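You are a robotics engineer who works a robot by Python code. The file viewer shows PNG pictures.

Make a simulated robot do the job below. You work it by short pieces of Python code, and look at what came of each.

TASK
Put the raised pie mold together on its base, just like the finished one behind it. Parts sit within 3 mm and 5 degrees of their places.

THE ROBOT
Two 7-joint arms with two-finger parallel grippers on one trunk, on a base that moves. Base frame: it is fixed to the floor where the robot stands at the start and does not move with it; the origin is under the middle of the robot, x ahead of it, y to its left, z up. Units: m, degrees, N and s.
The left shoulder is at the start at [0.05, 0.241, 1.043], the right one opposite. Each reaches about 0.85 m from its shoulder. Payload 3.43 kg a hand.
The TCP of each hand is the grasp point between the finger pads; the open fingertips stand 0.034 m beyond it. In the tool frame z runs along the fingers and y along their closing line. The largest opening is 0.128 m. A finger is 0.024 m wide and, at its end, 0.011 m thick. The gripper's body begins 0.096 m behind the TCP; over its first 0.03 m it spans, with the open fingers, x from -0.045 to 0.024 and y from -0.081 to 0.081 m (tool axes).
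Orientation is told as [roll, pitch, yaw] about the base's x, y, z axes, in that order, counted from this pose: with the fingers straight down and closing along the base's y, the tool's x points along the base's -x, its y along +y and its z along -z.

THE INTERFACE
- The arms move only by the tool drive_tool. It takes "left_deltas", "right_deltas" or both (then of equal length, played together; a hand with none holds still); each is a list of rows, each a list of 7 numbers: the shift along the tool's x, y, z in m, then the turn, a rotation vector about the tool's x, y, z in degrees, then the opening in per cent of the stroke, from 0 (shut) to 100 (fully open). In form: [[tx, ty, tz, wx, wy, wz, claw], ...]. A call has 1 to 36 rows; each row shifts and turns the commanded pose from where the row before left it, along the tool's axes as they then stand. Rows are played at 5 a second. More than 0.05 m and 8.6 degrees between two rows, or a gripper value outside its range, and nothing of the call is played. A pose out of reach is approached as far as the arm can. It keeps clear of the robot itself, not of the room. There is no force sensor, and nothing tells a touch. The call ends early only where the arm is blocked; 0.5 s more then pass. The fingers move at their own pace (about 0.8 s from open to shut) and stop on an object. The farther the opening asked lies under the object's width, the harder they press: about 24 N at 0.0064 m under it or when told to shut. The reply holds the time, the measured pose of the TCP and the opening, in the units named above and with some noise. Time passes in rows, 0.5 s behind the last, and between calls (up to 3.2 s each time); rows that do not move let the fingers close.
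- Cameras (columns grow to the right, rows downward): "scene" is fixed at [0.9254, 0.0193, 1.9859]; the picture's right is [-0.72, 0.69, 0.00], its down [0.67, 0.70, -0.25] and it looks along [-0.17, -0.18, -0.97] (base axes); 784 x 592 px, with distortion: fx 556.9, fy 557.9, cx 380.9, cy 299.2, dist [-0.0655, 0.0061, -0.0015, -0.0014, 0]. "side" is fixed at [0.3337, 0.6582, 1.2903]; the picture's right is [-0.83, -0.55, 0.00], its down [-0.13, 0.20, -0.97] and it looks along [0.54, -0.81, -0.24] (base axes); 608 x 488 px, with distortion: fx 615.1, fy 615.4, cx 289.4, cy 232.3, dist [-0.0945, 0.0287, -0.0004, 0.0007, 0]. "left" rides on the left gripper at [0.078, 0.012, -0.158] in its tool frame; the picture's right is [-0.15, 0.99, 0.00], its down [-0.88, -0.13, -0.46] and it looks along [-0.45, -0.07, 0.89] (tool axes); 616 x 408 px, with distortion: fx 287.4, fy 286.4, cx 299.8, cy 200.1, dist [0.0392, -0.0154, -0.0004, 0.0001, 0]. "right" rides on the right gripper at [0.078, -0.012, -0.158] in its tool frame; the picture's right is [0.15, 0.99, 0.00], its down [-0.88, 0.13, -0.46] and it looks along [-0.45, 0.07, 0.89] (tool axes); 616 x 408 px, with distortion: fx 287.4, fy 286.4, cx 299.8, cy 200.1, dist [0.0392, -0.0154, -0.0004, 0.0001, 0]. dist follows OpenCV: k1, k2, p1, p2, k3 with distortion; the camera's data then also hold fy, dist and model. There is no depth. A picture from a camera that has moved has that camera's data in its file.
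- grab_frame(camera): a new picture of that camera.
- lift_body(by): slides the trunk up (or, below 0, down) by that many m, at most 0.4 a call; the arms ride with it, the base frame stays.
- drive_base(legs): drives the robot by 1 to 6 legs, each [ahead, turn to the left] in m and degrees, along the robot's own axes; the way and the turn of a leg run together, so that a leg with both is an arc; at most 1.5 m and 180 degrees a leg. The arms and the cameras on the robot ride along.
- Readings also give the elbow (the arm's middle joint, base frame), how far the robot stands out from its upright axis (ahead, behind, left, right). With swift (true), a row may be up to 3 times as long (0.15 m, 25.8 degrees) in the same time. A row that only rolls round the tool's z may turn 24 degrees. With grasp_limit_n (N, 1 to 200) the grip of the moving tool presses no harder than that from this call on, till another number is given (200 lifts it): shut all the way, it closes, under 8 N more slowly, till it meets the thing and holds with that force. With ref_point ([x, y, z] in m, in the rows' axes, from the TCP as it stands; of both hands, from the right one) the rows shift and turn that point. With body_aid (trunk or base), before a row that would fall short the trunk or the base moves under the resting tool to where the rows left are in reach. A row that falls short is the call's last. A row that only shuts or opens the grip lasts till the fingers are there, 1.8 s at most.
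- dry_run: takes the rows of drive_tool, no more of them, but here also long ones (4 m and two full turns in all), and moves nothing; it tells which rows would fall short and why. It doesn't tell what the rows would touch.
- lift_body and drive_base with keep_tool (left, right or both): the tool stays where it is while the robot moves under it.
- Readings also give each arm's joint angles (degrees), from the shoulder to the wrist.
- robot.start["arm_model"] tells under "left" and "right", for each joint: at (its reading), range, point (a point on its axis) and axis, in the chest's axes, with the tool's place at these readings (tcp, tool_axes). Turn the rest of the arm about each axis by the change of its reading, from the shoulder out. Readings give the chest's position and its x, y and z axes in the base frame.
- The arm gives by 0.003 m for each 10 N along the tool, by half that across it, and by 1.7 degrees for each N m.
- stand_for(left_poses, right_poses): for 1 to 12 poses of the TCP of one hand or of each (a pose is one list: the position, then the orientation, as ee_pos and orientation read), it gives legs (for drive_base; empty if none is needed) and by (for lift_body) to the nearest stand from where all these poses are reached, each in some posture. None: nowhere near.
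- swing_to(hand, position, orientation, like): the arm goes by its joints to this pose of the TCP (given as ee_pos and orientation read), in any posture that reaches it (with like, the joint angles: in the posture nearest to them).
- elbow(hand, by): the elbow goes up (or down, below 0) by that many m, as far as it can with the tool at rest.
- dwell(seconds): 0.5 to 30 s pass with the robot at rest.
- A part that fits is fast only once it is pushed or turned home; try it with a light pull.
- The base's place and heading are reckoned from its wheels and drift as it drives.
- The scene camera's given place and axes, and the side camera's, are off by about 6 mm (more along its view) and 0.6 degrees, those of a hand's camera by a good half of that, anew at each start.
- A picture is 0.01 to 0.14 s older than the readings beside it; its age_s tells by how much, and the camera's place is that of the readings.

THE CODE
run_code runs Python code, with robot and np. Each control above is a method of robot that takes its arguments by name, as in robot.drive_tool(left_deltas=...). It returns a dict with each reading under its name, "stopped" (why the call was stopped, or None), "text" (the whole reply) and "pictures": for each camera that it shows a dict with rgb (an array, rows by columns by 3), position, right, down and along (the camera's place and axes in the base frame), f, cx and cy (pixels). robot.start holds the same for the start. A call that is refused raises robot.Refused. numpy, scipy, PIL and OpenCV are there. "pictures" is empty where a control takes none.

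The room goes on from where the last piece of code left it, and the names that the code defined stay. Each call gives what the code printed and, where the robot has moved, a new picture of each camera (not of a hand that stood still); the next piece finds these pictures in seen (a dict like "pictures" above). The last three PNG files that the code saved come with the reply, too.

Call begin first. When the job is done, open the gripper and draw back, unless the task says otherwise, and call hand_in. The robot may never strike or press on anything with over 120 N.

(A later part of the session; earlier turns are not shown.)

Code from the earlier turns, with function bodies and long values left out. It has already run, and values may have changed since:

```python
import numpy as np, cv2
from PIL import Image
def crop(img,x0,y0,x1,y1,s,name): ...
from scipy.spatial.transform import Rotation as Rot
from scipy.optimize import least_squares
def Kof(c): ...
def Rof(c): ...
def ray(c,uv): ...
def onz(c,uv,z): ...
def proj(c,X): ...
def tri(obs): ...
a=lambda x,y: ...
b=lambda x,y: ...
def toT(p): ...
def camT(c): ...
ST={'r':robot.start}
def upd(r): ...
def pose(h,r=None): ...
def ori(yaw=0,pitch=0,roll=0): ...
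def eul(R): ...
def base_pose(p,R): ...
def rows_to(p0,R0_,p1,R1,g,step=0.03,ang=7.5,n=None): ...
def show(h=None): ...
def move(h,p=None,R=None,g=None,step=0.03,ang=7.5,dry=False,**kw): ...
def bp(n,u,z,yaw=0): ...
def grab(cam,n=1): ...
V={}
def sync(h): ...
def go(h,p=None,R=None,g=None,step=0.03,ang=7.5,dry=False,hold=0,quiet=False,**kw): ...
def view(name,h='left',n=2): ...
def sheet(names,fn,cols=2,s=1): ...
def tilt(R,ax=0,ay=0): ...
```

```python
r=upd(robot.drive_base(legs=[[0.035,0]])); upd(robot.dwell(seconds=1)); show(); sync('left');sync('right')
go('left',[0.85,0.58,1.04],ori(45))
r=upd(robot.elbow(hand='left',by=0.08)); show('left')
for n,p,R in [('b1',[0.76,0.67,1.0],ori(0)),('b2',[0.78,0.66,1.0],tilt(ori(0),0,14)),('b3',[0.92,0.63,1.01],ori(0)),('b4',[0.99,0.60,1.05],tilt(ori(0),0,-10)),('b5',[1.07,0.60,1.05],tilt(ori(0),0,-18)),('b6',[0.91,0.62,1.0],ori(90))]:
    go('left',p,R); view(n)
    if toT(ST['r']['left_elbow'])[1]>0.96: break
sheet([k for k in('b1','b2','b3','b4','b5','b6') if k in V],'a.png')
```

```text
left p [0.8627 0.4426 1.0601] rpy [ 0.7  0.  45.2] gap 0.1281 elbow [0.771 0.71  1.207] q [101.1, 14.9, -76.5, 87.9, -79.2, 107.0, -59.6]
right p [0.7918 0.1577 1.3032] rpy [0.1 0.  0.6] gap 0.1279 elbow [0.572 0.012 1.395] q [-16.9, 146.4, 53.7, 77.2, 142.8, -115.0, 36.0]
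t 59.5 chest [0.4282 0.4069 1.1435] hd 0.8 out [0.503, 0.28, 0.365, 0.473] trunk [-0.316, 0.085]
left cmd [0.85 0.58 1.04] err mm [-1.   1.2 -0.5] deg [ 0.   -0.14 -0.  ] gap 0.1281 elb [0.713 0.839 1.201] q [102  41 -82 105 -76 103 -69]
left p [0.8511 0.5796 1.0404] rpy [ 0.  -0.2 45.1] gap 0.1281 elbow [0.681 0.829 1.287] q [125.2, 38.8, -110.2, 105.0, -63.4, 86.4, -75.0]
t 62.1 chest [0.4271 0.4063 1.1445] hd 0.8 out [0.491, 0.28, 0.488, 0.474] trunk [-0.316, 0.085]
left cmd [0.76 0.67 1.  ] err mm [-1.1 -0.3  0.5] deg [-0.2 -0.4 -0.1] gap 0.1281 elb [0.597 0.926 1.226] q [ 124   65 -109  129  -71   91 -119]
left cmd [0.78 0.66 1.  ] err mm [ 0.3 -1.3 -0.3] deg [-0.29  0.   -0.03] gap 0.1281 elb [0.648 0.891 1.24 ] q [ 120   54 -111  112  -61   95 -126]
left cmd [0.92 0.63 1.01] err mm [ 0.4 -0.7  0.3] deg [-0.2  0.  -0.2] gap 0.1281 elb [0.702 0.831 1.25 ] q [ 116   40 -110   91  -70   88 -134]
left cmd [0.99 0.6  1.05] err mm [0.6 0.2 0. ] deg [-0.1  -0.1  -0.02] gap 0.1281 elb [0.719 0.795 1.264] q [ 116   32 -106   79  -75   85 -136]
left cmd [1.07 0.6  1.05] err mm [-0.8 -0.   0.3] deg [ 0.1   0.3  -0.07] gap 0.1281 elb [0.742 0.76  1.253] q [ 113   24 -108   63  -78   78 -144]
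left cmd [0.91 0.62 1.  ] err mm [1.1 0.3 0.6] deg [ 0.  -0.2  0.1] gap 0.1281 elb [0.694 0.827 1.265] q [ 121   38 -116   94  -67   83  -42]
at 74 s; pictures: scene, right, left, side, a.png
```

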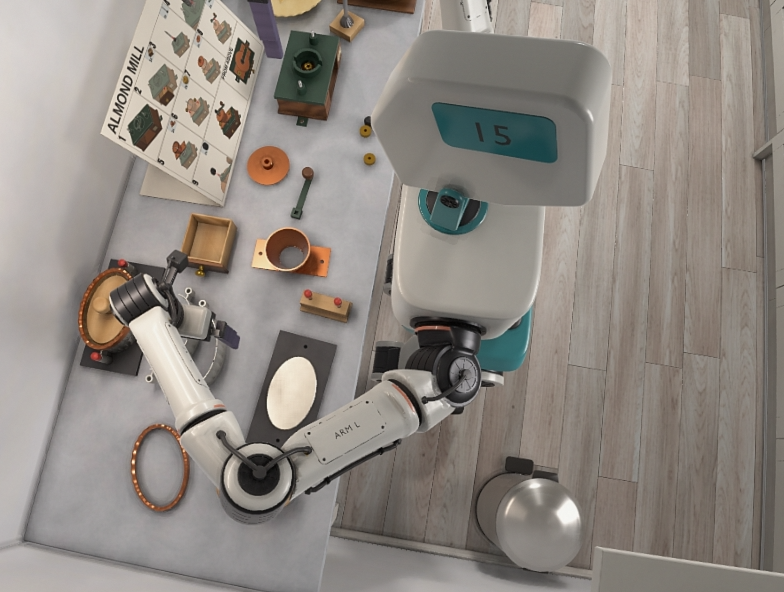

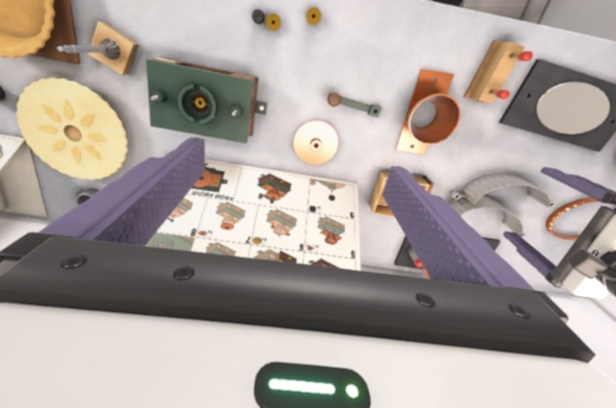

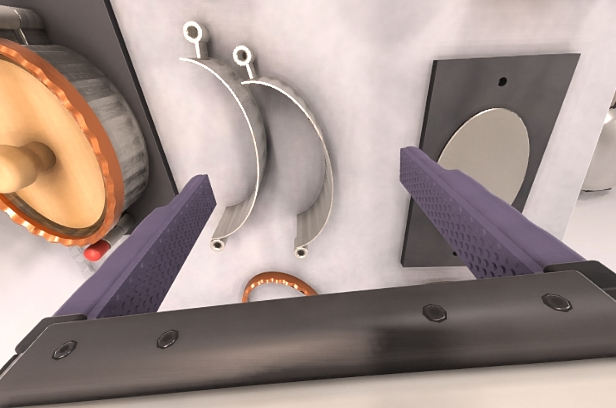

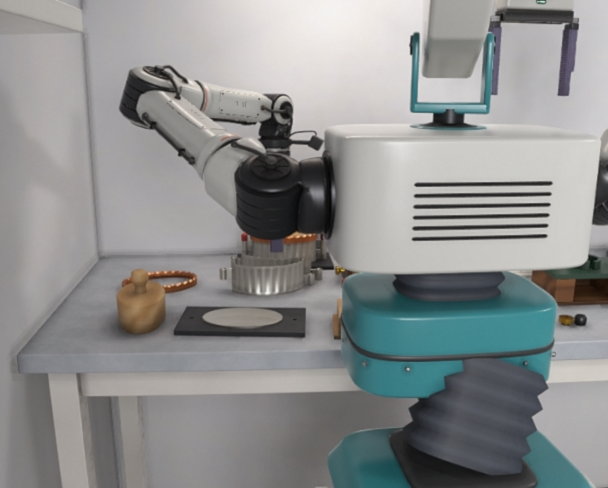

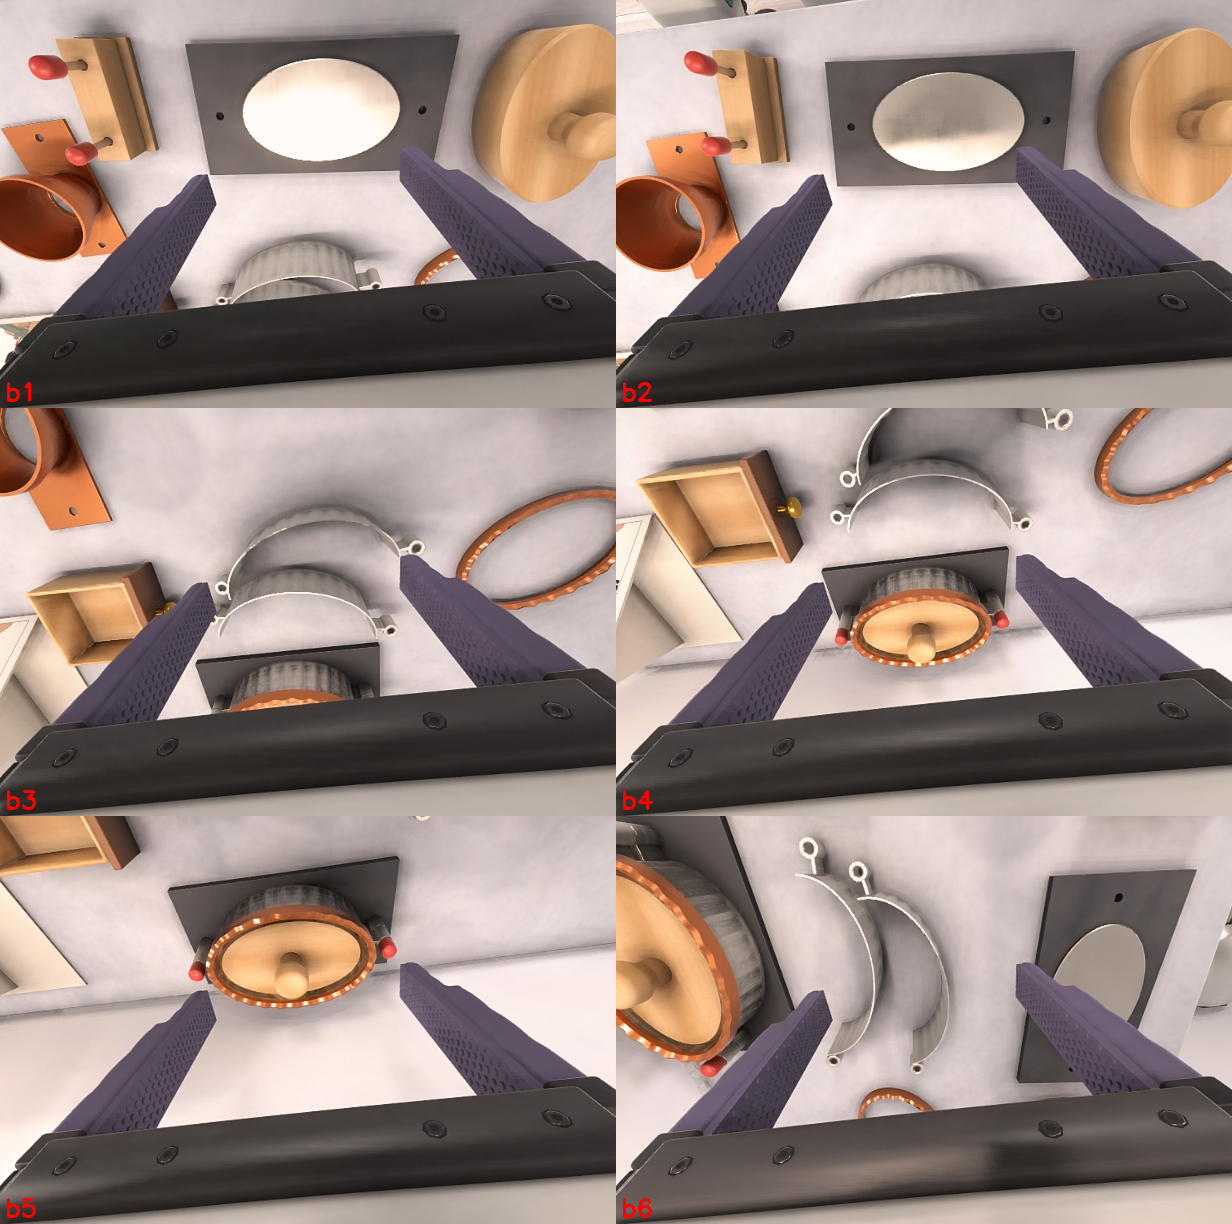

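```python
for n,p,R in [('b7',[0.75,0.70,0.99],ori(90)),('b8',[0.76,0.66,1.02],tilt(ori(90),18,0)),('b9',[0.72,0.68,0.99],ori(180)),('b10',[0.90,0.62,1.0],ori(180)),('b11',[0.93,0.64,1.0],ori(255)),('b12',[0.75,0.66,1.0],ori(255)),('b13',[0.90,0.80,1.05],ori(180)),('b14',[0.90,0.83,1.05],ori(90))]:
    go('left',p,R); view(n)
    if toT(ST['r']['left_elbow'])[1]>0.96: break
sheet([k for k in('b7','b8','b9','b10') if k in V],'a.png')
sheet([k for k in('b11','b12','b13','b14') if k in V],'b.png')
crop(V['b5']['rgb'],160,30,420,210,4.5,'c.png')
```

```text
left cmd [0.75 0.7  0.99] err mm [ 1.6 -1.2 -1.4] deg [-0.1 -0.2 -0.2] gap 0.1281 elb [0.566 0.934 1.216] q [ 133   71 -120  130  -73   90  -35]
left cmd [0.76 0.66 1.02] err mm [-1.   1.1 -0.8] deg [-0.  -0.   0.1] gap 0.1281 elb [0.642 0.86  1.3  ] q [ 135   46 -118  127  -68   95  -20]
left cmd [0.72 0.68 0.99] err mm [-1.   0.9  0.7] deg [-0.3 -0.1  0.1] gap 0.1281 elb [0.556 0.936 1.227] q [ 137   71 -122  137  -71   88   62]
left cmd [0.9  0.62 1.  ] err mm [ 0.3 -0.6 -0.9] deg [-0.3  0.2  0. ] gap 0.1281 elb [0.687 0.832 1.273] q [ 123   39 -118   96  -66   81   48]
left cmd [0.93 0.64 1.  ] err mm [ 0.8 -0.1  0.9] deg [-0.37 -0.21 -0.1 ] gap 0.1281 elb [0.69  0.821 1.28 ] q [ 124   36 -125   89  -62   79  116]
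left cmd [0.75 0.66 1.  ] err mm [-0.6 -0.8  0.2] deg [-0.32 -0.43 -0.2 ] gap 0.1281 elb [0.587 0.913 1.256] q [ 137   62 -123  131  -68   84  136]
left cmd [0.9  0.8  1.05] err mm [-0.3 -1.6 -0.4] deg [ 0.   0.  -0.2] gap 0.1281 elb [0.622 0.902 1.245] q [ 128   58 -118   86  -71   96   24]
left cmd [0.9  0.83 1.05] err mm [-1.4  0.3 -0.5] deg [-0.2 -0.1  0.1] gap 0.1281 elb [0.616 0.911 1.232] q [ 124   61 -112   83  -75   99  -70]
at 97 s; pictures: scene, left, side, a.png, b.png, c.png
```

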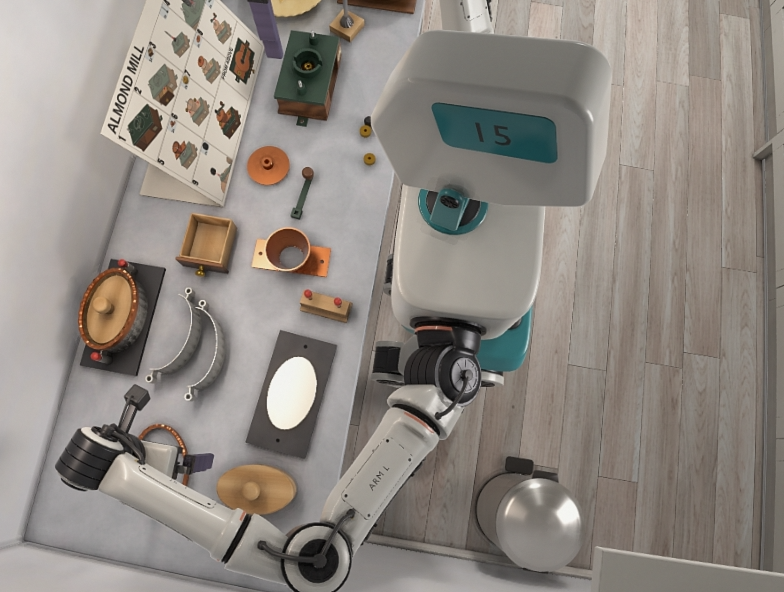

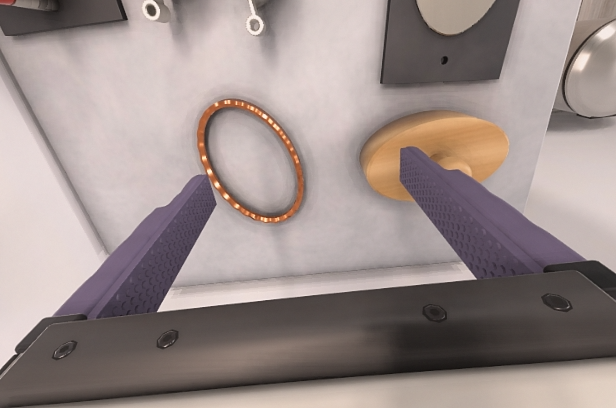

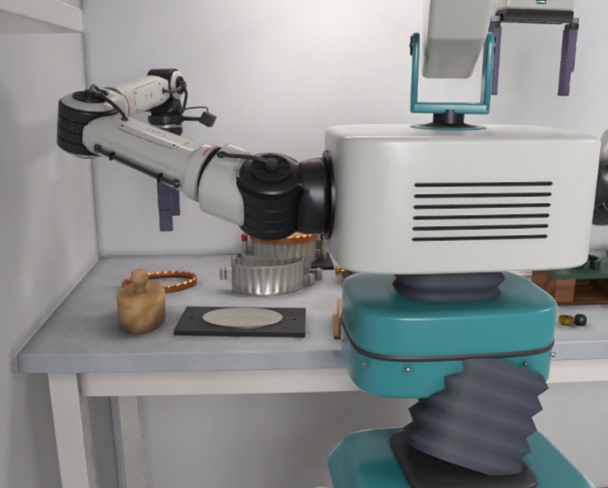

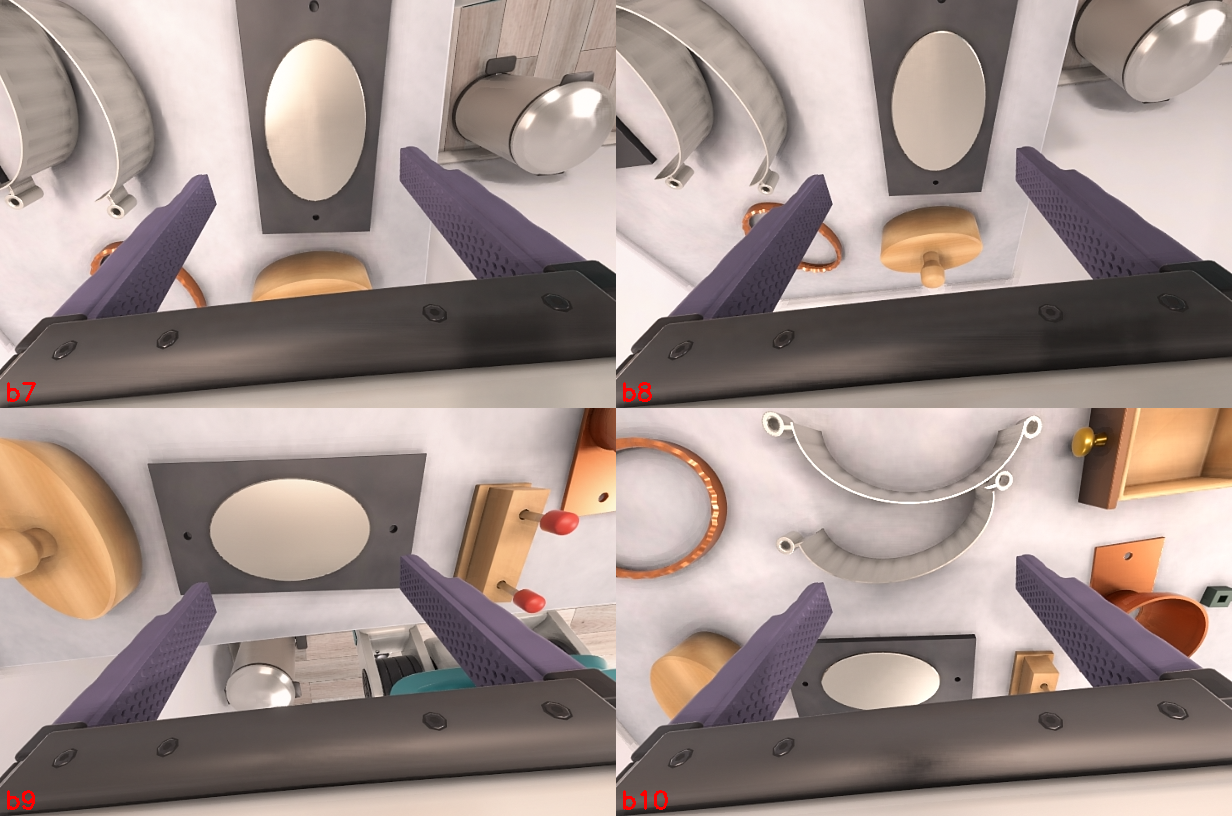

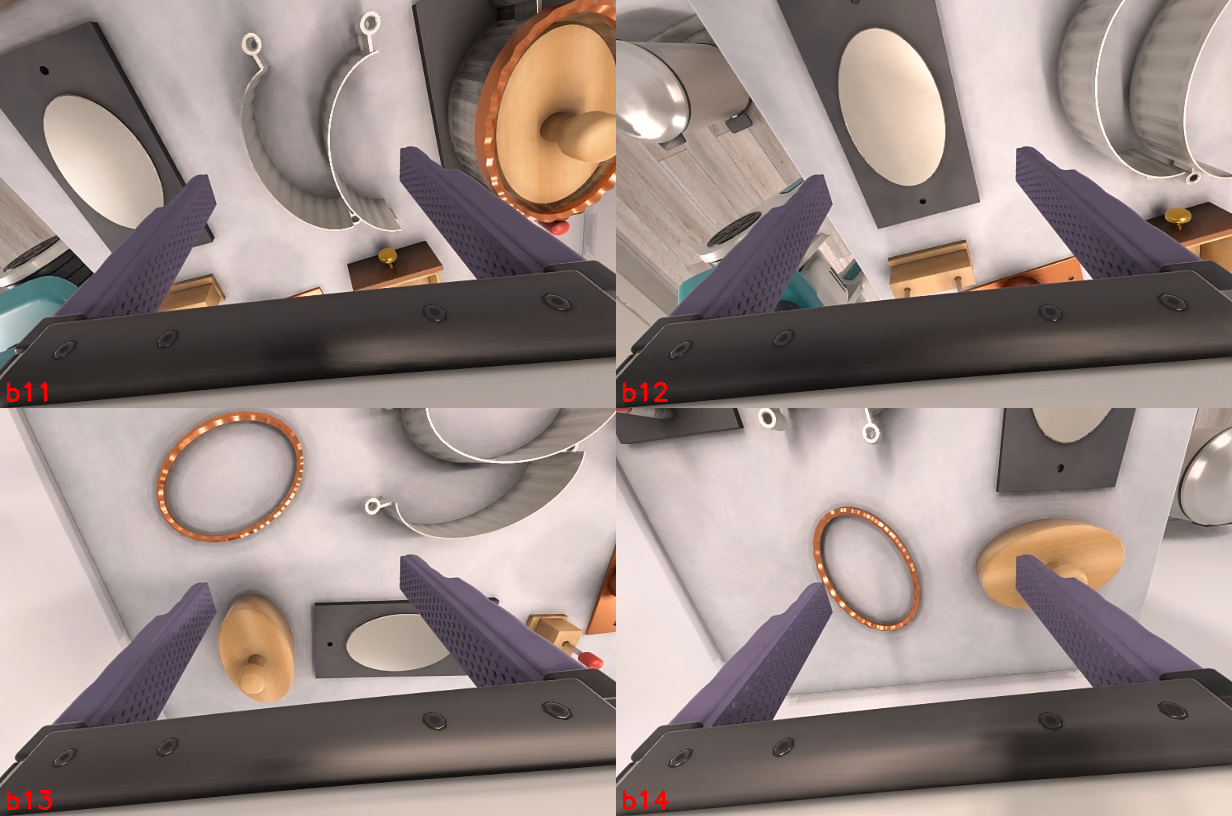

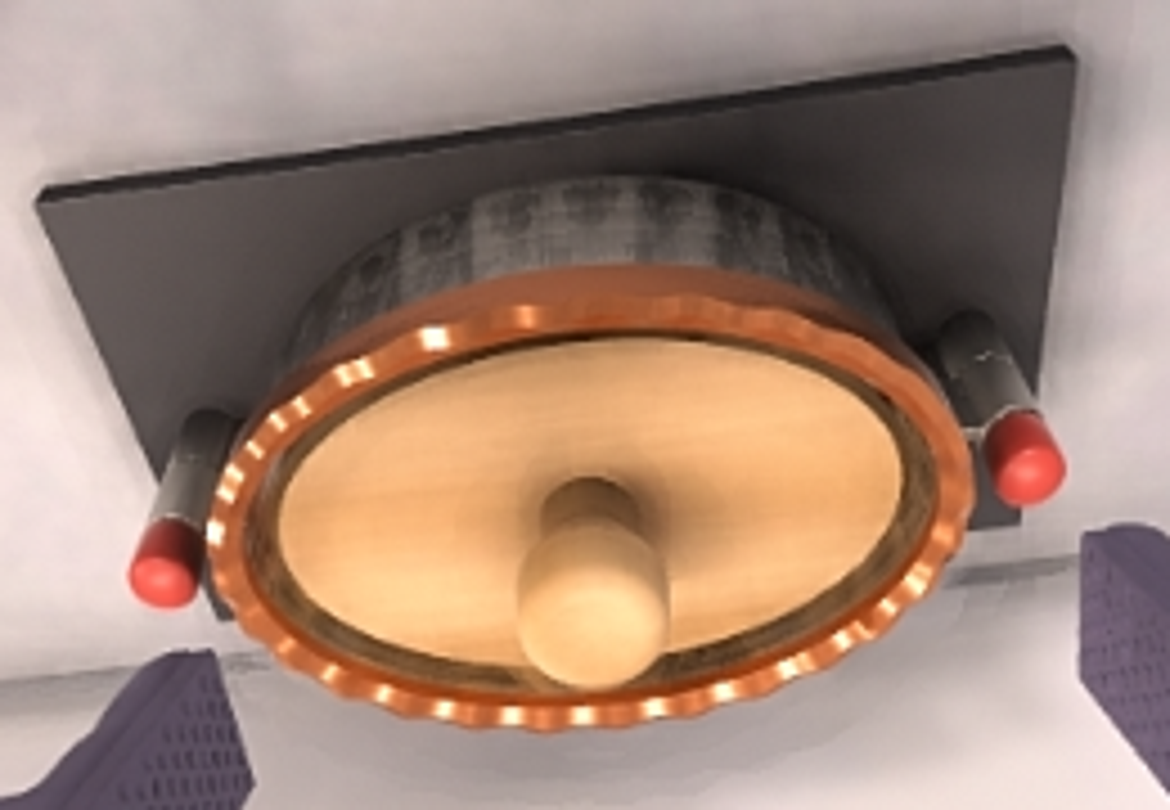

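```python
from scipy import ndimage as ndi
def gray(c):
    if 'g' not in c: c['g']=c['rgb'].astype(np.float32)@np.array([.3,.5,.2],np.float32)
    return c['g']
def samp(img,uv,order=1): return ndi.map_coordinates(img,[uv[...,1],uv[...,0]],order=order,mode='nearest')
def rect(c,cen,half,res=0.00025,z=None,color=True,hy=None):
    hy=hy or half
    z=cen[2] if z is None else z
    xs=cen[0]+np.arange(half,-half-1e-9,-res); ys=cen[1]+np.arange(hy,-hy-1e-9,-res)   # rows: n decreasing, cols: u decreasing (as the robot sees it)
    X,Y=np.meshgrid(xs,ys,indexing='ij'); uv=fproj(c,np.stack([X,Y,np.full_like(X,z)],-1).reshape(-1,3)).reshape(X.shape+(2,)).astype(np.float32)
    return cv2.remap(c['rgb'] if color else gray(c),uv[...,0],uv[...,1],cv2.INTER_CUBIC),xs,ys
def fproj(c,X,R=None,t=None):
    R=Rof(c) if R is None else R; t=c['position'] if t is None else t
    Y=(np.atleast_2d(X)-t)@R; x=Y[:,0]/Y[:,2]; y=Y[:,1]/Y[:,2]; k1,k2,p1,p2,k3=c['dist']; r2=x*x+y*y; f=1+k1*r2+k2*r2*r2
    return np.stack([c['f']*(x*f+2*p1*x*y+p2*(r2+2*x*x))+c['cx'],c['fy']*(y*f+p1*(r2+2*y*y)+2*p2*x*y)+c['cy']],-1)
# gripper mask (open) for left camera
MASK=np.zeros((408,616),np.uint8)
cv2.fillPoly(MASK,[np.array([(0,340),(45,312),(150,205),(195,170),(210,170),(219,203),(163,310),(470,275),(396,183),(397,143),(420,143),(470,172),(590,255),(616,262),(616,408),(0,408)])],1)
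def visible(c,X,m=7):
    uv=fproj(c,X)[0]
    if not(m<uv[0]<c['rgb'].shape[1]-m and m<uv[1]<c['rgb'].shape[0]-m): return False
    return not MASK[int(uv[1])-m//2:int(uv[1])+m//2+1,int(uv[0])-m//2:int(uv[0])+m//2+1].any()
def templ(kind,res=0.00025):
    a=np.arange(-0.009,0.00901,res); r=np.hypot(*np.meshgrid(a,a))
    if kind=='hole': T=np.where(r<0.003,-1.,0); W=r<0.006
    elif kind=='kn': T=np.where((r>0.0033)&(r<0.0062),1.,0); W=r<0.0085
    T=ndi.gaussian_filter(T,2); T=(T-T[W].mean())*W
    return T.astype(np.float32),W.astype(np.float32)
def find(c,X,kind,srch=0.006):
    T,W=templ(kind); im,xs,ys=rect(c,X,0.009+srch,color=False)
    if kind=='kn': im=np.maximum(im,np.percentile(im,50))
    m=cv2.matchTemplate(im.astype(np.float32),T,cv2.TM_CCOEFF_NORMED,mask=W); m=np.nan_to_num(m)
    i,j=np.unravel_index(m.argmax(),m.shape); s=m[i,j]; di=dj=0
    if 0<i<m.shape[0]-1 and 0<j<m.shape[1]-1:
        di=0.5*(m[i-1,j]-m[i+1,j])/(m[i-1,j]-2*s+m[i+1,j]); dj=0.5*(m[i,j-1]-m[i,j+1])/(m[i,j-1]-2*s+m[i,j+1])
    else: s=0
    h=T.shape[0]//2; Y=np.array([xs[0]-(i+di+h)*0.00025,ys[0]-(j+dj+h)*0.00025,X[2]])
    return fproj(c,Y)[0],s,Y
Fa={'hR':[.7255,.5965,.878],'hL':[.744,.787,.878],'w1R':[.9454,.5406,.897],'w1L':[.926,.728,.917],'w2R':[.9792,.5192,.8965],'w2L':[1.012,.708,.917]}
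Fa={k:np.array(v) for k,v in Fa.items()}
print(tri([(V['b1'],(220,116)),(V['b9'],(393,529-408)),(V['b6'],(1118-616,897-816))]))
print(tri([(V['b1'],(422,110)),(V['b9'],(188,536-408)),(V['b7'],(315,217))]))
```

```text
(array([0.7269, 0.5941, 0.8774]), [0.005, 0.0048, 0.0029])
(array([0.7491, 0.7891, 0.8658]), [0.0042, 0.0041, 0.0017])
at 97 s; pictures: none, as the robot has not moved
```

```python
KIND=lambda k:'hole' if k[0]=='h' else 'kn'
def detect(cams,F,srch,thr=0.6):
    obs=[]
    for n,c in cams.items():
        for k,X in F.items():
            if not visible(c,X): continue
            uv,s,Y=find(c,X,KIND(k),srch)
            if s>thr and visible(c,Y): obs.append((n,k,uv,s))
    return obs
def corr(c,he,d=np.zeros(6)):
    R=Rof(c); o=dict(c)
    t=c['position']+R@he[:3]+d[:3]; R=Rot.from_rotvec(d[3:]).as_matrix()@R@Rot.from_rotvec(he[3:6]).as_matrix()
    o['position']=t;o['right'],o['down'],o['along']=R.T; return o
names=[n for n in V if n[0] in 'ab']
keys=list(Fa)
def BA(obs,names,F,he0=np.zeros(6)):
    keys=list(F); nk=len(keys); Rs={n:Rof(V[n]) for n in names}
    def unpack(x): return x[:6],x[6:9],x[9:9+3*nk].reshape(-1,3),x[9+3*nk:].reshape(-1,6)
    def res(x):
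        he,off,Pp,D=unpack(x); out=[]; Rh=Rot.from_rotvec(he[3:]).as_matrix(); RD=Rot.from_rotvec(D[:,3:]).as_matrix()
        Ro=Rot.from_euler('z',off[2]).as_matrix(); c0=np.array([.8,.65,0])
        for n,k,uv,s in obs:
            i=names.index(n); X=Pp[keys.index(k)]
            if n[0]=='a': X=Ro@(X-c0)+c0+[off[0],off[1],0]
            out.append((fproj(V[n],X,RD[i]@Rs[n]@Rh,V[n]['position']+Rs[n]@he[:3]+D[i,:3])[0]-uv)/0.25)
        return np.concatenate(out+[(D/np.array([.0005]*3+[.0012]*3)).ravel(),he/np.array([.004]*3+[.007]*3)])
    x0=np.concatenate([he0,np.zeros(3),np.array([F[k] for k in keys]).ravel(),np.zeros(6*len(names))])
    s=least_squares(res,x0,loss='soft_l1',f_scale=2,x_scale=1e-3)
    he,off,Pp,D=unpack(s.x); e=s.fun[:2*len(obs)].reshape(-1,2)*0.25
    sd=np.sqrt(np.diag(np.linalg.inv(s.jac.T@s.jac)))
    return he,off,dict(zip(keys,Pp)),dict(zip(names,D)),e,sd
obs=detect({n:V[n] for n in names},Fa,0.009)
print(len(obs))
he,off,Fb,D,e,sd=BA(obs,names,Fa)
print('he',he[:3]*1e3,np.degrees(he[3:]),'sd',sd[:3]*1e3,np.degrees(sd[3:6]),'off',off); print(Fb)
print('rms',np.sqrt((e**2).mean()),[(o[0],o[1],round(o[3],2),x.round(1)) for o,x in zip(obs,e) if np.abs(x).max()>0.7])
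print(np.std([d for d in D.values()],0)*1e3)
```

```text
code19:36: RuntimeWarning: overflow encountered in scalar multiply
  di=0.5*(m[i-1,j]-m[i+1,j])/(m[i-1,j]-2*s+m[i+1,j]); dj=0.5*(m[i,j-1]-m[i,j+1])/(m[i,j-1]-2*s+m[i,j+1])
33
Traceback (most recent call last):
  File "code20", line 35, in <module>
    he,off,Fb,D,e,sd=BA(obs,names,Fa)
                     ~~^^^^^^^^^^^^^^
  File "code20", line 31, in BA
    sd=np.sqrt(np.diag(np.linalg.inv(s.jac.T@s.jac)))
                       ~~~~~~~~~~~~~^^^^^^^^^^^^^^^
numpy.linalg.LinAlgError: Singular matrix
at 97 s; pictures: none, as the robot has not moved
```

```python
from scipy.signal import fftconvolve
def find(c,X,kind,srch=0.006):
    T,W=templ(kind); im,xs,ys=rect(c,X,0.009+srch,color=False); im=im.astype(float); T=T.astype(float); W=W.astype(float)
    if kind=='kn': im=np.maximum(im,np.percentile(im,50))
    N=W.sum(); s1=fftconvolve(im,W,'valid'); s2=fftconvolve(im*im,W,'valid')
    m=fftconvolve(im,T,'valid')/np.sqrt((np.maximum(s2-s1*s1/N,0)+N*4)*(T*T).sum())
    i,j=np.unravel_index(m.argmax(),m.shape); s=m[i,j]; di=dj=0
    if 0<i<m.shape[0]-1 and 0<j<m.shape[1]-1:
        di=0.5*(m[i-1,j]-m[i+1,j])/(m[i-1,j]-2*s+m[i+1,j]); dj=0.5*(m[i,j-1]-m[i,j+1])/(m[i,j-1]-2*s+m[i,j+1])
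    else: s=0
    h=T.shape[0]//2; Y=np.array([xs[0]-(i+di+h)*0.00025,ys[0]-(j+dj+h)*0.00025,X[2]])
    return fproj(c,Y)[0],s,Y
def patches(obs,cams,F,fn,cols=14):
    ims=[]
    for n,k,uv,s in obs:
        Y=onz(cams[n],uv,F[k][2]); im=rect(cams[n],Y,0.011)[0].copy(); cv2.circle(im,(44,44),1,(255,0,0),-1); cv2.putText(im,n+k,(1,10),0,0.38,(0,255,0)); cv2.putText(im,'%.2f'%s,(1,86),0,0.38,(0,255,0)); ims.append(im)
    while len(ims)%cols: ims.append(np.zeros_like(ims[0]))
    Image.fromarray(np.vstack([np.hstack(ims[i:i+cols]) for i in range(0,len(ims),cols)])).save(fn)
obs=detect({n:V[n] for n in names},Fa,0.011,0.5)
print(len(obs)); patches(obs,V,Fa,'a.png')
he,off,Fb,D,e,sd=BA(obs,names,Fa)
print('he',he[:3]*1e3,np.degrees(he[3:]),'sd',sd[:3]*1e3,np.degrees(sd[3:6]),'off',off); print(Fb)
print('rms',np.sqrt((e**2).mean()),[(o[0],o[1],round(o[3],2),x.round(1)) for o,x in zip(obs,e) if np.abs(x).max()>0.7])
print(np.std([d for d in D.values()],0)*1e3)
```

```text
33
Traceback (most recent call last):
  File "code21", line 22, in <module>
    he,off,Fb,D,e,sd=BA(obs,names,Fa)
                     ~~^^^^^^^^^^^^^^
  File "code20", line 31, in BA
    sd=np.sqrt(np.diag(np.linalg.inv(s.jac.T@s.jac)))
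                       ~~~~~~~~~~~~~^^^^^^^^^^^^^^^
numpy.linalg.LinAlgError: Singular matrix
at 97 s; pictures: a.png
```

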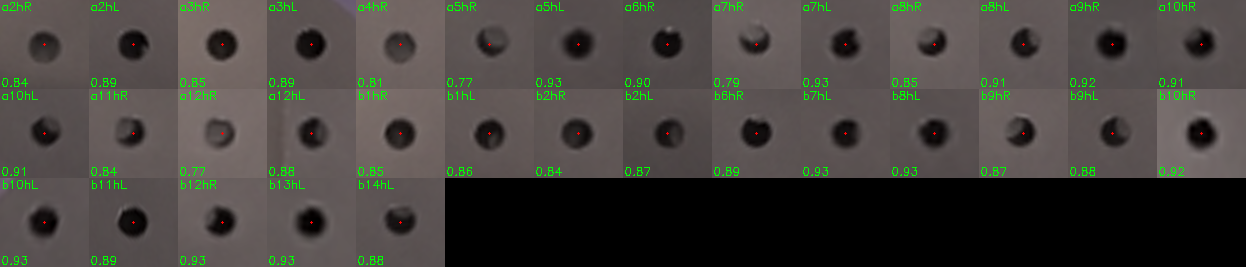

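```python
ims=[]
for n in['a6','b6','b10','b4','b3']:
    ims.append(np.vstack([rect(V[n],Fa[k],0.022,0.0002)[0] for k in('w1R','w1L','w2R','w2L')]))
Image.fromarray(np.hstack(ims)).save('a.png')
```

```text
at 97 s; pictures: a.png
```

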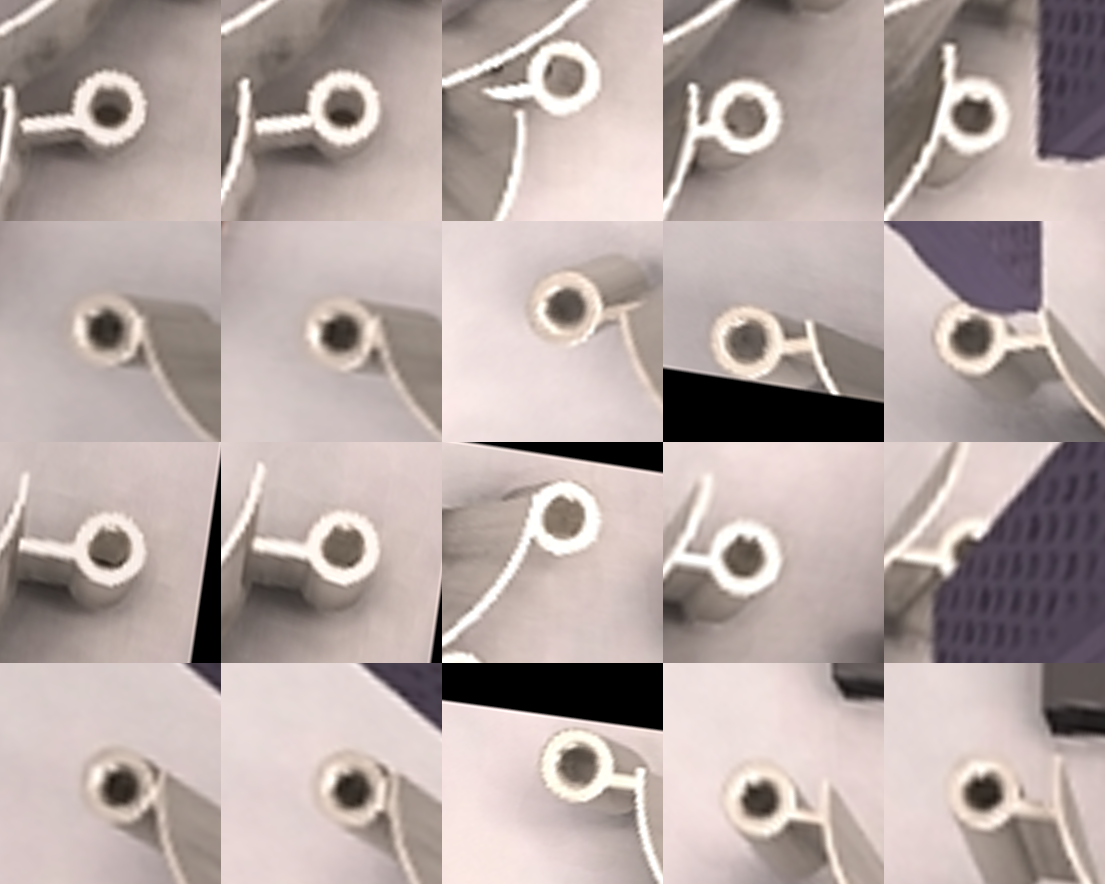

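```python
def templ(kind,res=0.00025):
    a=np.arange(-0.009,0.00901,res); r=np.hypot(*np.meshgrid(a,a))
    if kind=='hole': T=np.where(r<0.0038,-1.,0); W=r<0.007
    elif kind=='kn': T=np.where(r<0.004,-1,np.where(r<0.007,1.,0.2)); W=r<0.0088
    T=ndi.gaussian_filter(T,2); T=(T-T[W].mean())*W
    return T,W.astype(float)
def circ_refine(c,Y,r0,sign,dr=0.0016,it=2):
    th=np.linspace(0,2*np.pi,40,endpoint=False); U=np.stack([np.cos(th),np.sin(th),0*th],1); rs=np.arange(r0-dr,r0+dr,0.0001)
    Y=Y.copy()
    for _ in range(it):
        pts=Y+U[:,None]*rs[None,:,None]; pr=samp(gray(c),fproj(c,pts.reshape(-1,3)).reshape(len(th),len(rs),2),3)
        g=sign*ndi.gaussian_filter1d(pr,3,axis=1,order=1,mode='nearest'); j=g.argmax(1); w=np.clip(g.max(1),0,None); ok=(j>1)&(j<len(rs)-2)
        w=np.minimum(w/np.median(w),1)*ok; rr=rs[j]
        s=least_squares(lambda x:w*(U[:,0]*x[0]+U[:,1]*x[1]+x[2]-rr)/0.0002,[0,0,r0],loss='cauchy',x_scale=1e-3)
        Y[:2]+=s.x[:2]
    return Y,s.x[2]
def find(c,X,kind,srch=0.006):
    T,W=templ(kind); im,xs,ys=rect(c,X,0.009+srch,color=False); im=im.astype(float)
    N=W.sum(); s1=fftconvolve(im,W,'valid'); s2=fftconvolve(im*im,W,'valid')
    m=fftconvolve(im,T,'valid')/np.sqrt((np.maximum(s2-s1*s1/N,0)+N*4)*(T*T).sum())
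    i,j=np.unravel_index(m.argmax(),m.shape); s=m[i,j]
    if not(0<i<m.shape[0]-1 and 0<j<m.shape[1]-1): s=0
    h=T.shape[0]//2; Y=np.array([xs[0]-(i+h)*0.00025,ys[0]-(j+h)*0.00025,X[2]])
    if s>0.4: Y,rr=circ_refine(c,Y,0.0039,1); ST.setdefault('rad',[]).append((kind,rr))
    return fproj(c,Y)[0],s,Y
obs=detect({n:V[n] for n in names},Fa,0.011,0.62)
print(len(obs)); patches(obs,V,Fa,'a.png')
he,off,Fb,D,e,sd=BA(obs,names,Fa)
print('he',he[:3]*1e3,np.degrees(he[3:]),'sd',sd[:3]*1e3,np.degrees(sd[3:6]),'off',off); print(Fb)
print('rms',np.sqrt((e**2).mean()),[(o[0],o[1],round(o[3],2),x.round(1)) for o,x in zip(obs,e) if np.abs(x).max()>0.7])
print(np.std([d for d in D.values()],0)*1e3)
for k in('hole','kn'): print(k,np.median([r_ for a_,r_ in ST['rad'] if a_==k]))
```

```text
79
he [-3.0092 -2.056   9.5851] [-0.0794  0.1467 -0.265 ] sd [0.2919 0.5366 0.9266] [0.0538 0.0577 0.0784] off [ 0.0004  0.0021 -0.0033]
{'hR': array([0.7284, 0.595 , 0.8707]), 'hL': array([0.7491, 0.7833, 0.8708]), 'w1R': array([0.9497, 0.5411, 0.8842]), 'w1L': array([0.9275, 0.7291, 0.9082]), 'w2R': array([0.9843, 0.5198, 0.8842]), 'w2L': array([1.0107, 0.7072, 0.908 ])}
rms 0.10260717737527113 []
[0.2827 0.4026 0.3374 0.7039 0.5345 0.4048]
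hole 0.0036424662388509638
kn 0.00390993735925286
at 97 s; pictures: a.png
```

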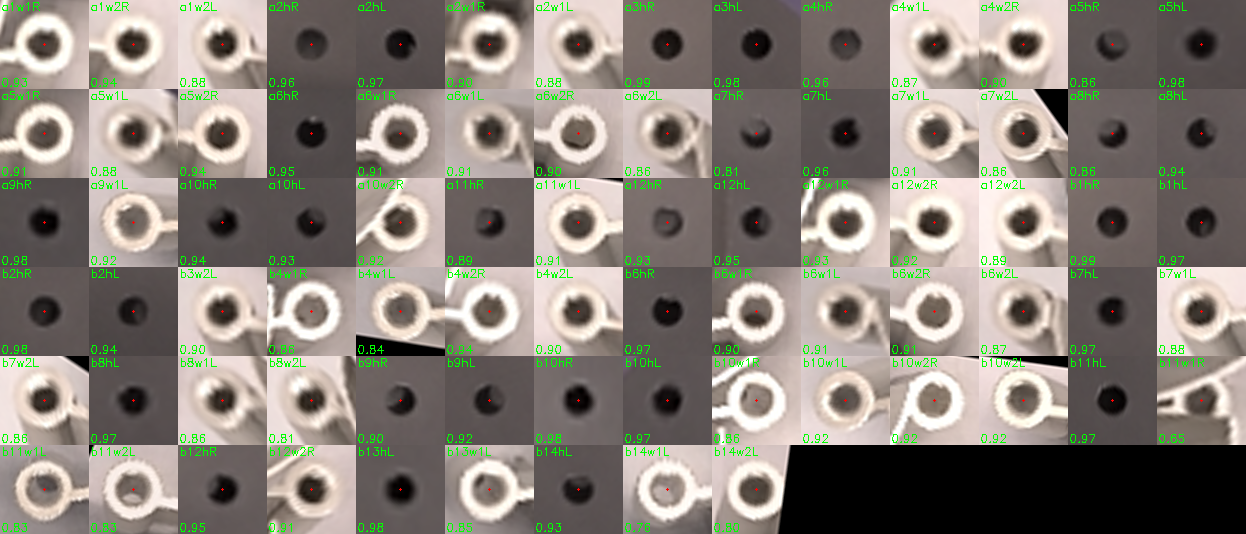

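```python
HE={'left':he.copy()}; F=Fb
C={n:corr(V[n],he,D[n]) for n in names if n[0]=='b'}
# nominal camera in tool frame, averaged over views
rel=np.array([V[n]['tcp'][1].T@(V[n]['position']-V[n]['tcp'][0]) for n in names]); 
relR=Rot.from_matrix([V[n]['tcp'][1].T@Rof(V[n]) for n in names]); print(rel.mean(0),rel.std(0)*1e3,relR.mean().as_matrix().T,np.degrees((relR.mean().inv()*relR).as_rotvec().std(0)))
NOM={'left':(rel.mean(0),relR.mean().as_matrix())}
def toolcam(h,c):
    o=dict(c); o['position']=NOM[h][0]; o['right'],o['down'],o['along']=NOM[h][1].T; return corr(o,HE[h])
tc=toolcam('left',V['b3']); print(tc['position'])
im=V['b3']['rgb']
A=cv2.resize(im[160:220,180:240],None,fx=10,fy=10,interpolation=cv2.INTER_CUBIC);im=V['b7']['rgb']; B=cv2.resize(im[135:195,380:440],None,fx=10,fy=10,interpolation=cv2.INTER_CUBIC)
im=V['b12']['rgb']; A=cv2.resize(V['b11']['rgb'][160:220,180:240],None,fx=10,fy=10,interpolation=cv2.INTER_CUBIC)
for I,x0,y0,sy in((A,180,160,-1),(B,380,135,1)):
    for x in(-0.012,0,0.012):
        for z in(0.034,):
            u=fproj(tc,np.array([x,sy*0.064,z]))[0]; cv2.circle(I,(int((u[0]-x0+.5)*10),int((u[1]-y0+.5)*10)),4,(255,0,0),-1)
Image.fromarray(np.hstack([A,B])).save('a.png')
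```

```text
[ 0.0777  0.0113 -0.1589] [0.9909 1.0116 0.7352] [[-0.146   0.9893  0.0003]
 [-0.8805 -0.1298 -0.4559]
 [-0.4509 -0.0668  0.89  ]] [0.0689 0.0573 0.0669]
[ 0.0757  0.008  -0.1494]
at 97 s; pictures: a.png
```

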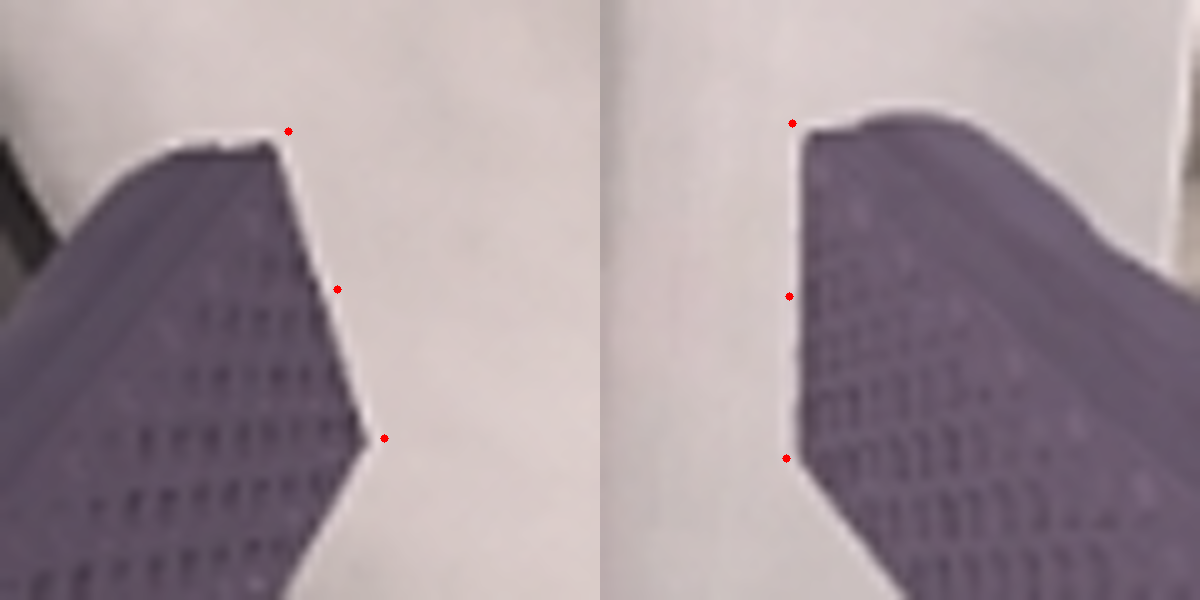

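```python
def ell(cx,cy,yaw,a,b,z,th):
    # long axis along (sin yaw, cos yaw) i.e. u turned by -yaw ; returns pts
    ex=np.array([np.cos(yaw),np.sin(yaw)]); ey=np.array([-np.sin(yaw),np.cos(yaw)])
    xy=np.array([cx,cy])+np.outer(b*np.cos(th),ex)+np.outer(a*np.sin(th),ey)
    return np.c_[xy,np.broadcast_to(z,len(th))]
def edges(c,Pts,Pt2,mode,w=3,mask=True,sel=None):
    uv=fproj(c,Pts); t=fproj(c,Pt2)-uv; t/=np.linalg.norm(t,axis=1)[:,None]; nn=np.c_[-t[:,1],t[:,0]]
    H,W_=c['rgb'].shape[:2]; ok=(uv[:,0]>w+2)&(uv[:,0]<W_-w-2)&(uv[:,1]>w+2)&(uv[:,1]<H-w-2)&(((Pts-c['position'])@c['along'])>0.03)
    M=c.get('mask',MASK if c.get('hand')=='left' else None)
    if mask and M is not None:
        ok&=~(samp(ndi.maximum_filter(M,5),uv,0)>0)
    s=np.arange(-w,w+.01,.2); g=c.get('chan',None); g=gray(c) if g is None else g
    pr=np.mean([samp(g,uv[:,None]+nn[:,None]*s[None,:,None]+t[:,None]*o,3) for o in(-.7,0,.7)],0)
    if mode=='ridge': r=-ndi.gaussian_filter1d(pr,4,axis=1,order=2,mode='nearest')*25
    else:
        r=ndi.gaussian_filter1d(pr,3,axis=1,order=1,mode='nearest')*5; r=np.abs(r) if mode=='abs' else r*mode
    j=r.argmax(1); st=r.max(1); ok&=(j>1)&(j<len(s)-2)&(st>2.5)
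    if sel is not None: ok&=sel
    return ok,uv+nn*s[j][:,None],nn
def fit(model,x0,cams,modes,ws=(4,2.5,2),prior=None,selfn=None,verbose=True):
    x=np.array(x0,float)
    for w in ws:
        M=[]
        cur=model(x,0); cur2=model(x,1e-3)
        for c in cams:
            for i,(Pt,Pt2) in enumerate(zip(cur,cur2)):
                ok,q,nn=edges(c,Pt,Pt2,modes[i],w,sel=None if selfn is None else selfn(c,i,Pt,x))
                if ok.sum()>2: M.append((c,Rof(c),i,ok,q[ok],nn[ok]))
        def res(y):
            cur=model(y,0); o=[((fproj(c,cur[i][ok],R)-q)*nn).sum(1) for c,R,i,ok,q,nn in M]
            if prior is not None: o.append(0.3*(y-np.array(x0))/np.array(prior))
            return np.concatenate(o)
        s=least_squares(res,x,loss='cauchy',f_scale=0.4,x_scale=1e-3); x=s.x
    if verbose: print('fit',x,'n',len(s.fun),'med',np.median(np.abs(s.fun)).round(2),'inl',(np.abs(s.fun)<.7).mean().round(2))
    return x
def draw(c,curves,box=None,s=3,col=((255,0,0),(0,255,0),(0,0,255),(255,255,0),(0,255,255),(255,0,255))):
    if box is None:
        uv=np.vstack([fproj(c,k) for k in curves]); H,W_=c['rgb'].shape[:2]
        box=(max(0,int(uv[:,0].min()-15)),max(0,int(uv[:,1].min()-15)),min(W_,int(uv[:,0].max()+15)),min(H,int(uv[:,1].max()+15)))
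    x0,y0,x1,y1=box; im=cv2.resize(c['rgb'][y0:y1,x0:x1],None,fx=s,fy=s,interpolation=cv2.INTER_CUBIC)
    for i,k in enumerate(curves):
        for u in fproj(c,k):
            if abs(u).max()<5000: cv2.circle(im,(int(round((u[0]-x0+.5)*s-.5)),int(round((u[1]-y0+.5)*s-.5))),1,col[i%len(col)],-1)
    return im
def save(ims,fn,cols=None):
    if not isinstance(ims,list): ims=[ims]
    cols=cols or len(ims); H=max(i.shape[0] for i in ims); W_=max(i.shape[1] for i in ims)
    ims=[np.pad(i,((0,H-i.shape[0]),(0,W_-i.shape[1]),(0,0))) for i in ims]
    while len(ims)%cols: ims.append(np.zeros_like(ims[0]))
    Image.fromarray(np.vstack([np.hstack(ims[i:i+cols]) for i in range(0,len(ims),cols)])).save(fn)
def frame(Rk,Lk):
    m=(Rk+Lk)/2; d=Lk-Rk; return m[0],m[1],np.arctan2(-d[0],d[1])
thw=np.linspace(np.pi/2+.05,3*np.pi/2-.05,50); thf=np.linspace(0,2*np.pi,80,endpoint=False)
for w in('w1','w2'):
    cx,cy,yw=frame(F[w+'R'],F[w+'L']); print(w,cx,cy,np.degrees(yw))
    x=fit(lambda x,e:[ell(cx,cy,yw,x[0],x[1],x[2],thw+e)],[.076,.048,.921],[C[n] for n in('b3','b4','b6','b10','b11','b7','b12','b13')],['ridge'],ws=(5,3,2))
    x2=fit(lambda x,e:[ell(x[3],x[4],yw,x[0],x[1],x[2],thw+e)],list(x)+[cx,cy],[C[n] for n in('b3','b4','b6','b10','b11','b7','b12','b13')],['ridge'],ws=(3,2))
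    if w=='w1': cur=[ell(cx,cy,yw,*x,np.linspace(np.pi/2,3*np.pi/2,30)),ell(cx,cy,yw,x[0],x[1],.8607,np.linspace(np.pi/2,3*np.pi/2,30))]
BX,BY,BYAW=frame(F['hR'],F['hL']); print('base',BX,BY,np.degrees(BYAW))
xo=fit(lambda x,e:[ell(x[0],x[1],x[2],x[3],x[4],x[5],thf+e)],[BX,BY,BYAW,.074,.045,.874],[C[n] for n in('b1','b2','b7','b8','b9','b12','b10','b6')],['abs'])
save([draw(C['b10'],cur,s=4),draw(C['b6'],cur,s=3)],'a.png',1)
save([draw(C['b10'],[ell(*xo,thf)],s=6),draw(C['b9'],[ell(*xo,thf)],s=4)],'b.png',1)
```

```text
w1 0.9385979106323732 0.6350850982546349 6.746271994844611
fit [0.0766 0.0499 0.9228] n 344 med 0.21 inl 0.9
fit [0.0767 0.0503 0.9229 0.9389 0.6353] n 344 med 0.2 inl 0.88
w2 0.9974728422247221 0.6134776988854829 -8.006199711074887
fit [0.0765 0.0496 0.9226] n 350 med 0.19 inl 0.97
fit [0.0766 0.0498 0.9226 0.9977 0.6135] n 350 med 0.2 inl 0.96
base 0.7387184058361675 0.6891654713962438 -6.282873309642726
fit [ 0.7385  0.6892 -0.1127  0.0726  0.0459  0.8738] n 577 med 0.2 inl 0.94
at 97 s; pictures: a.png, b.png
```

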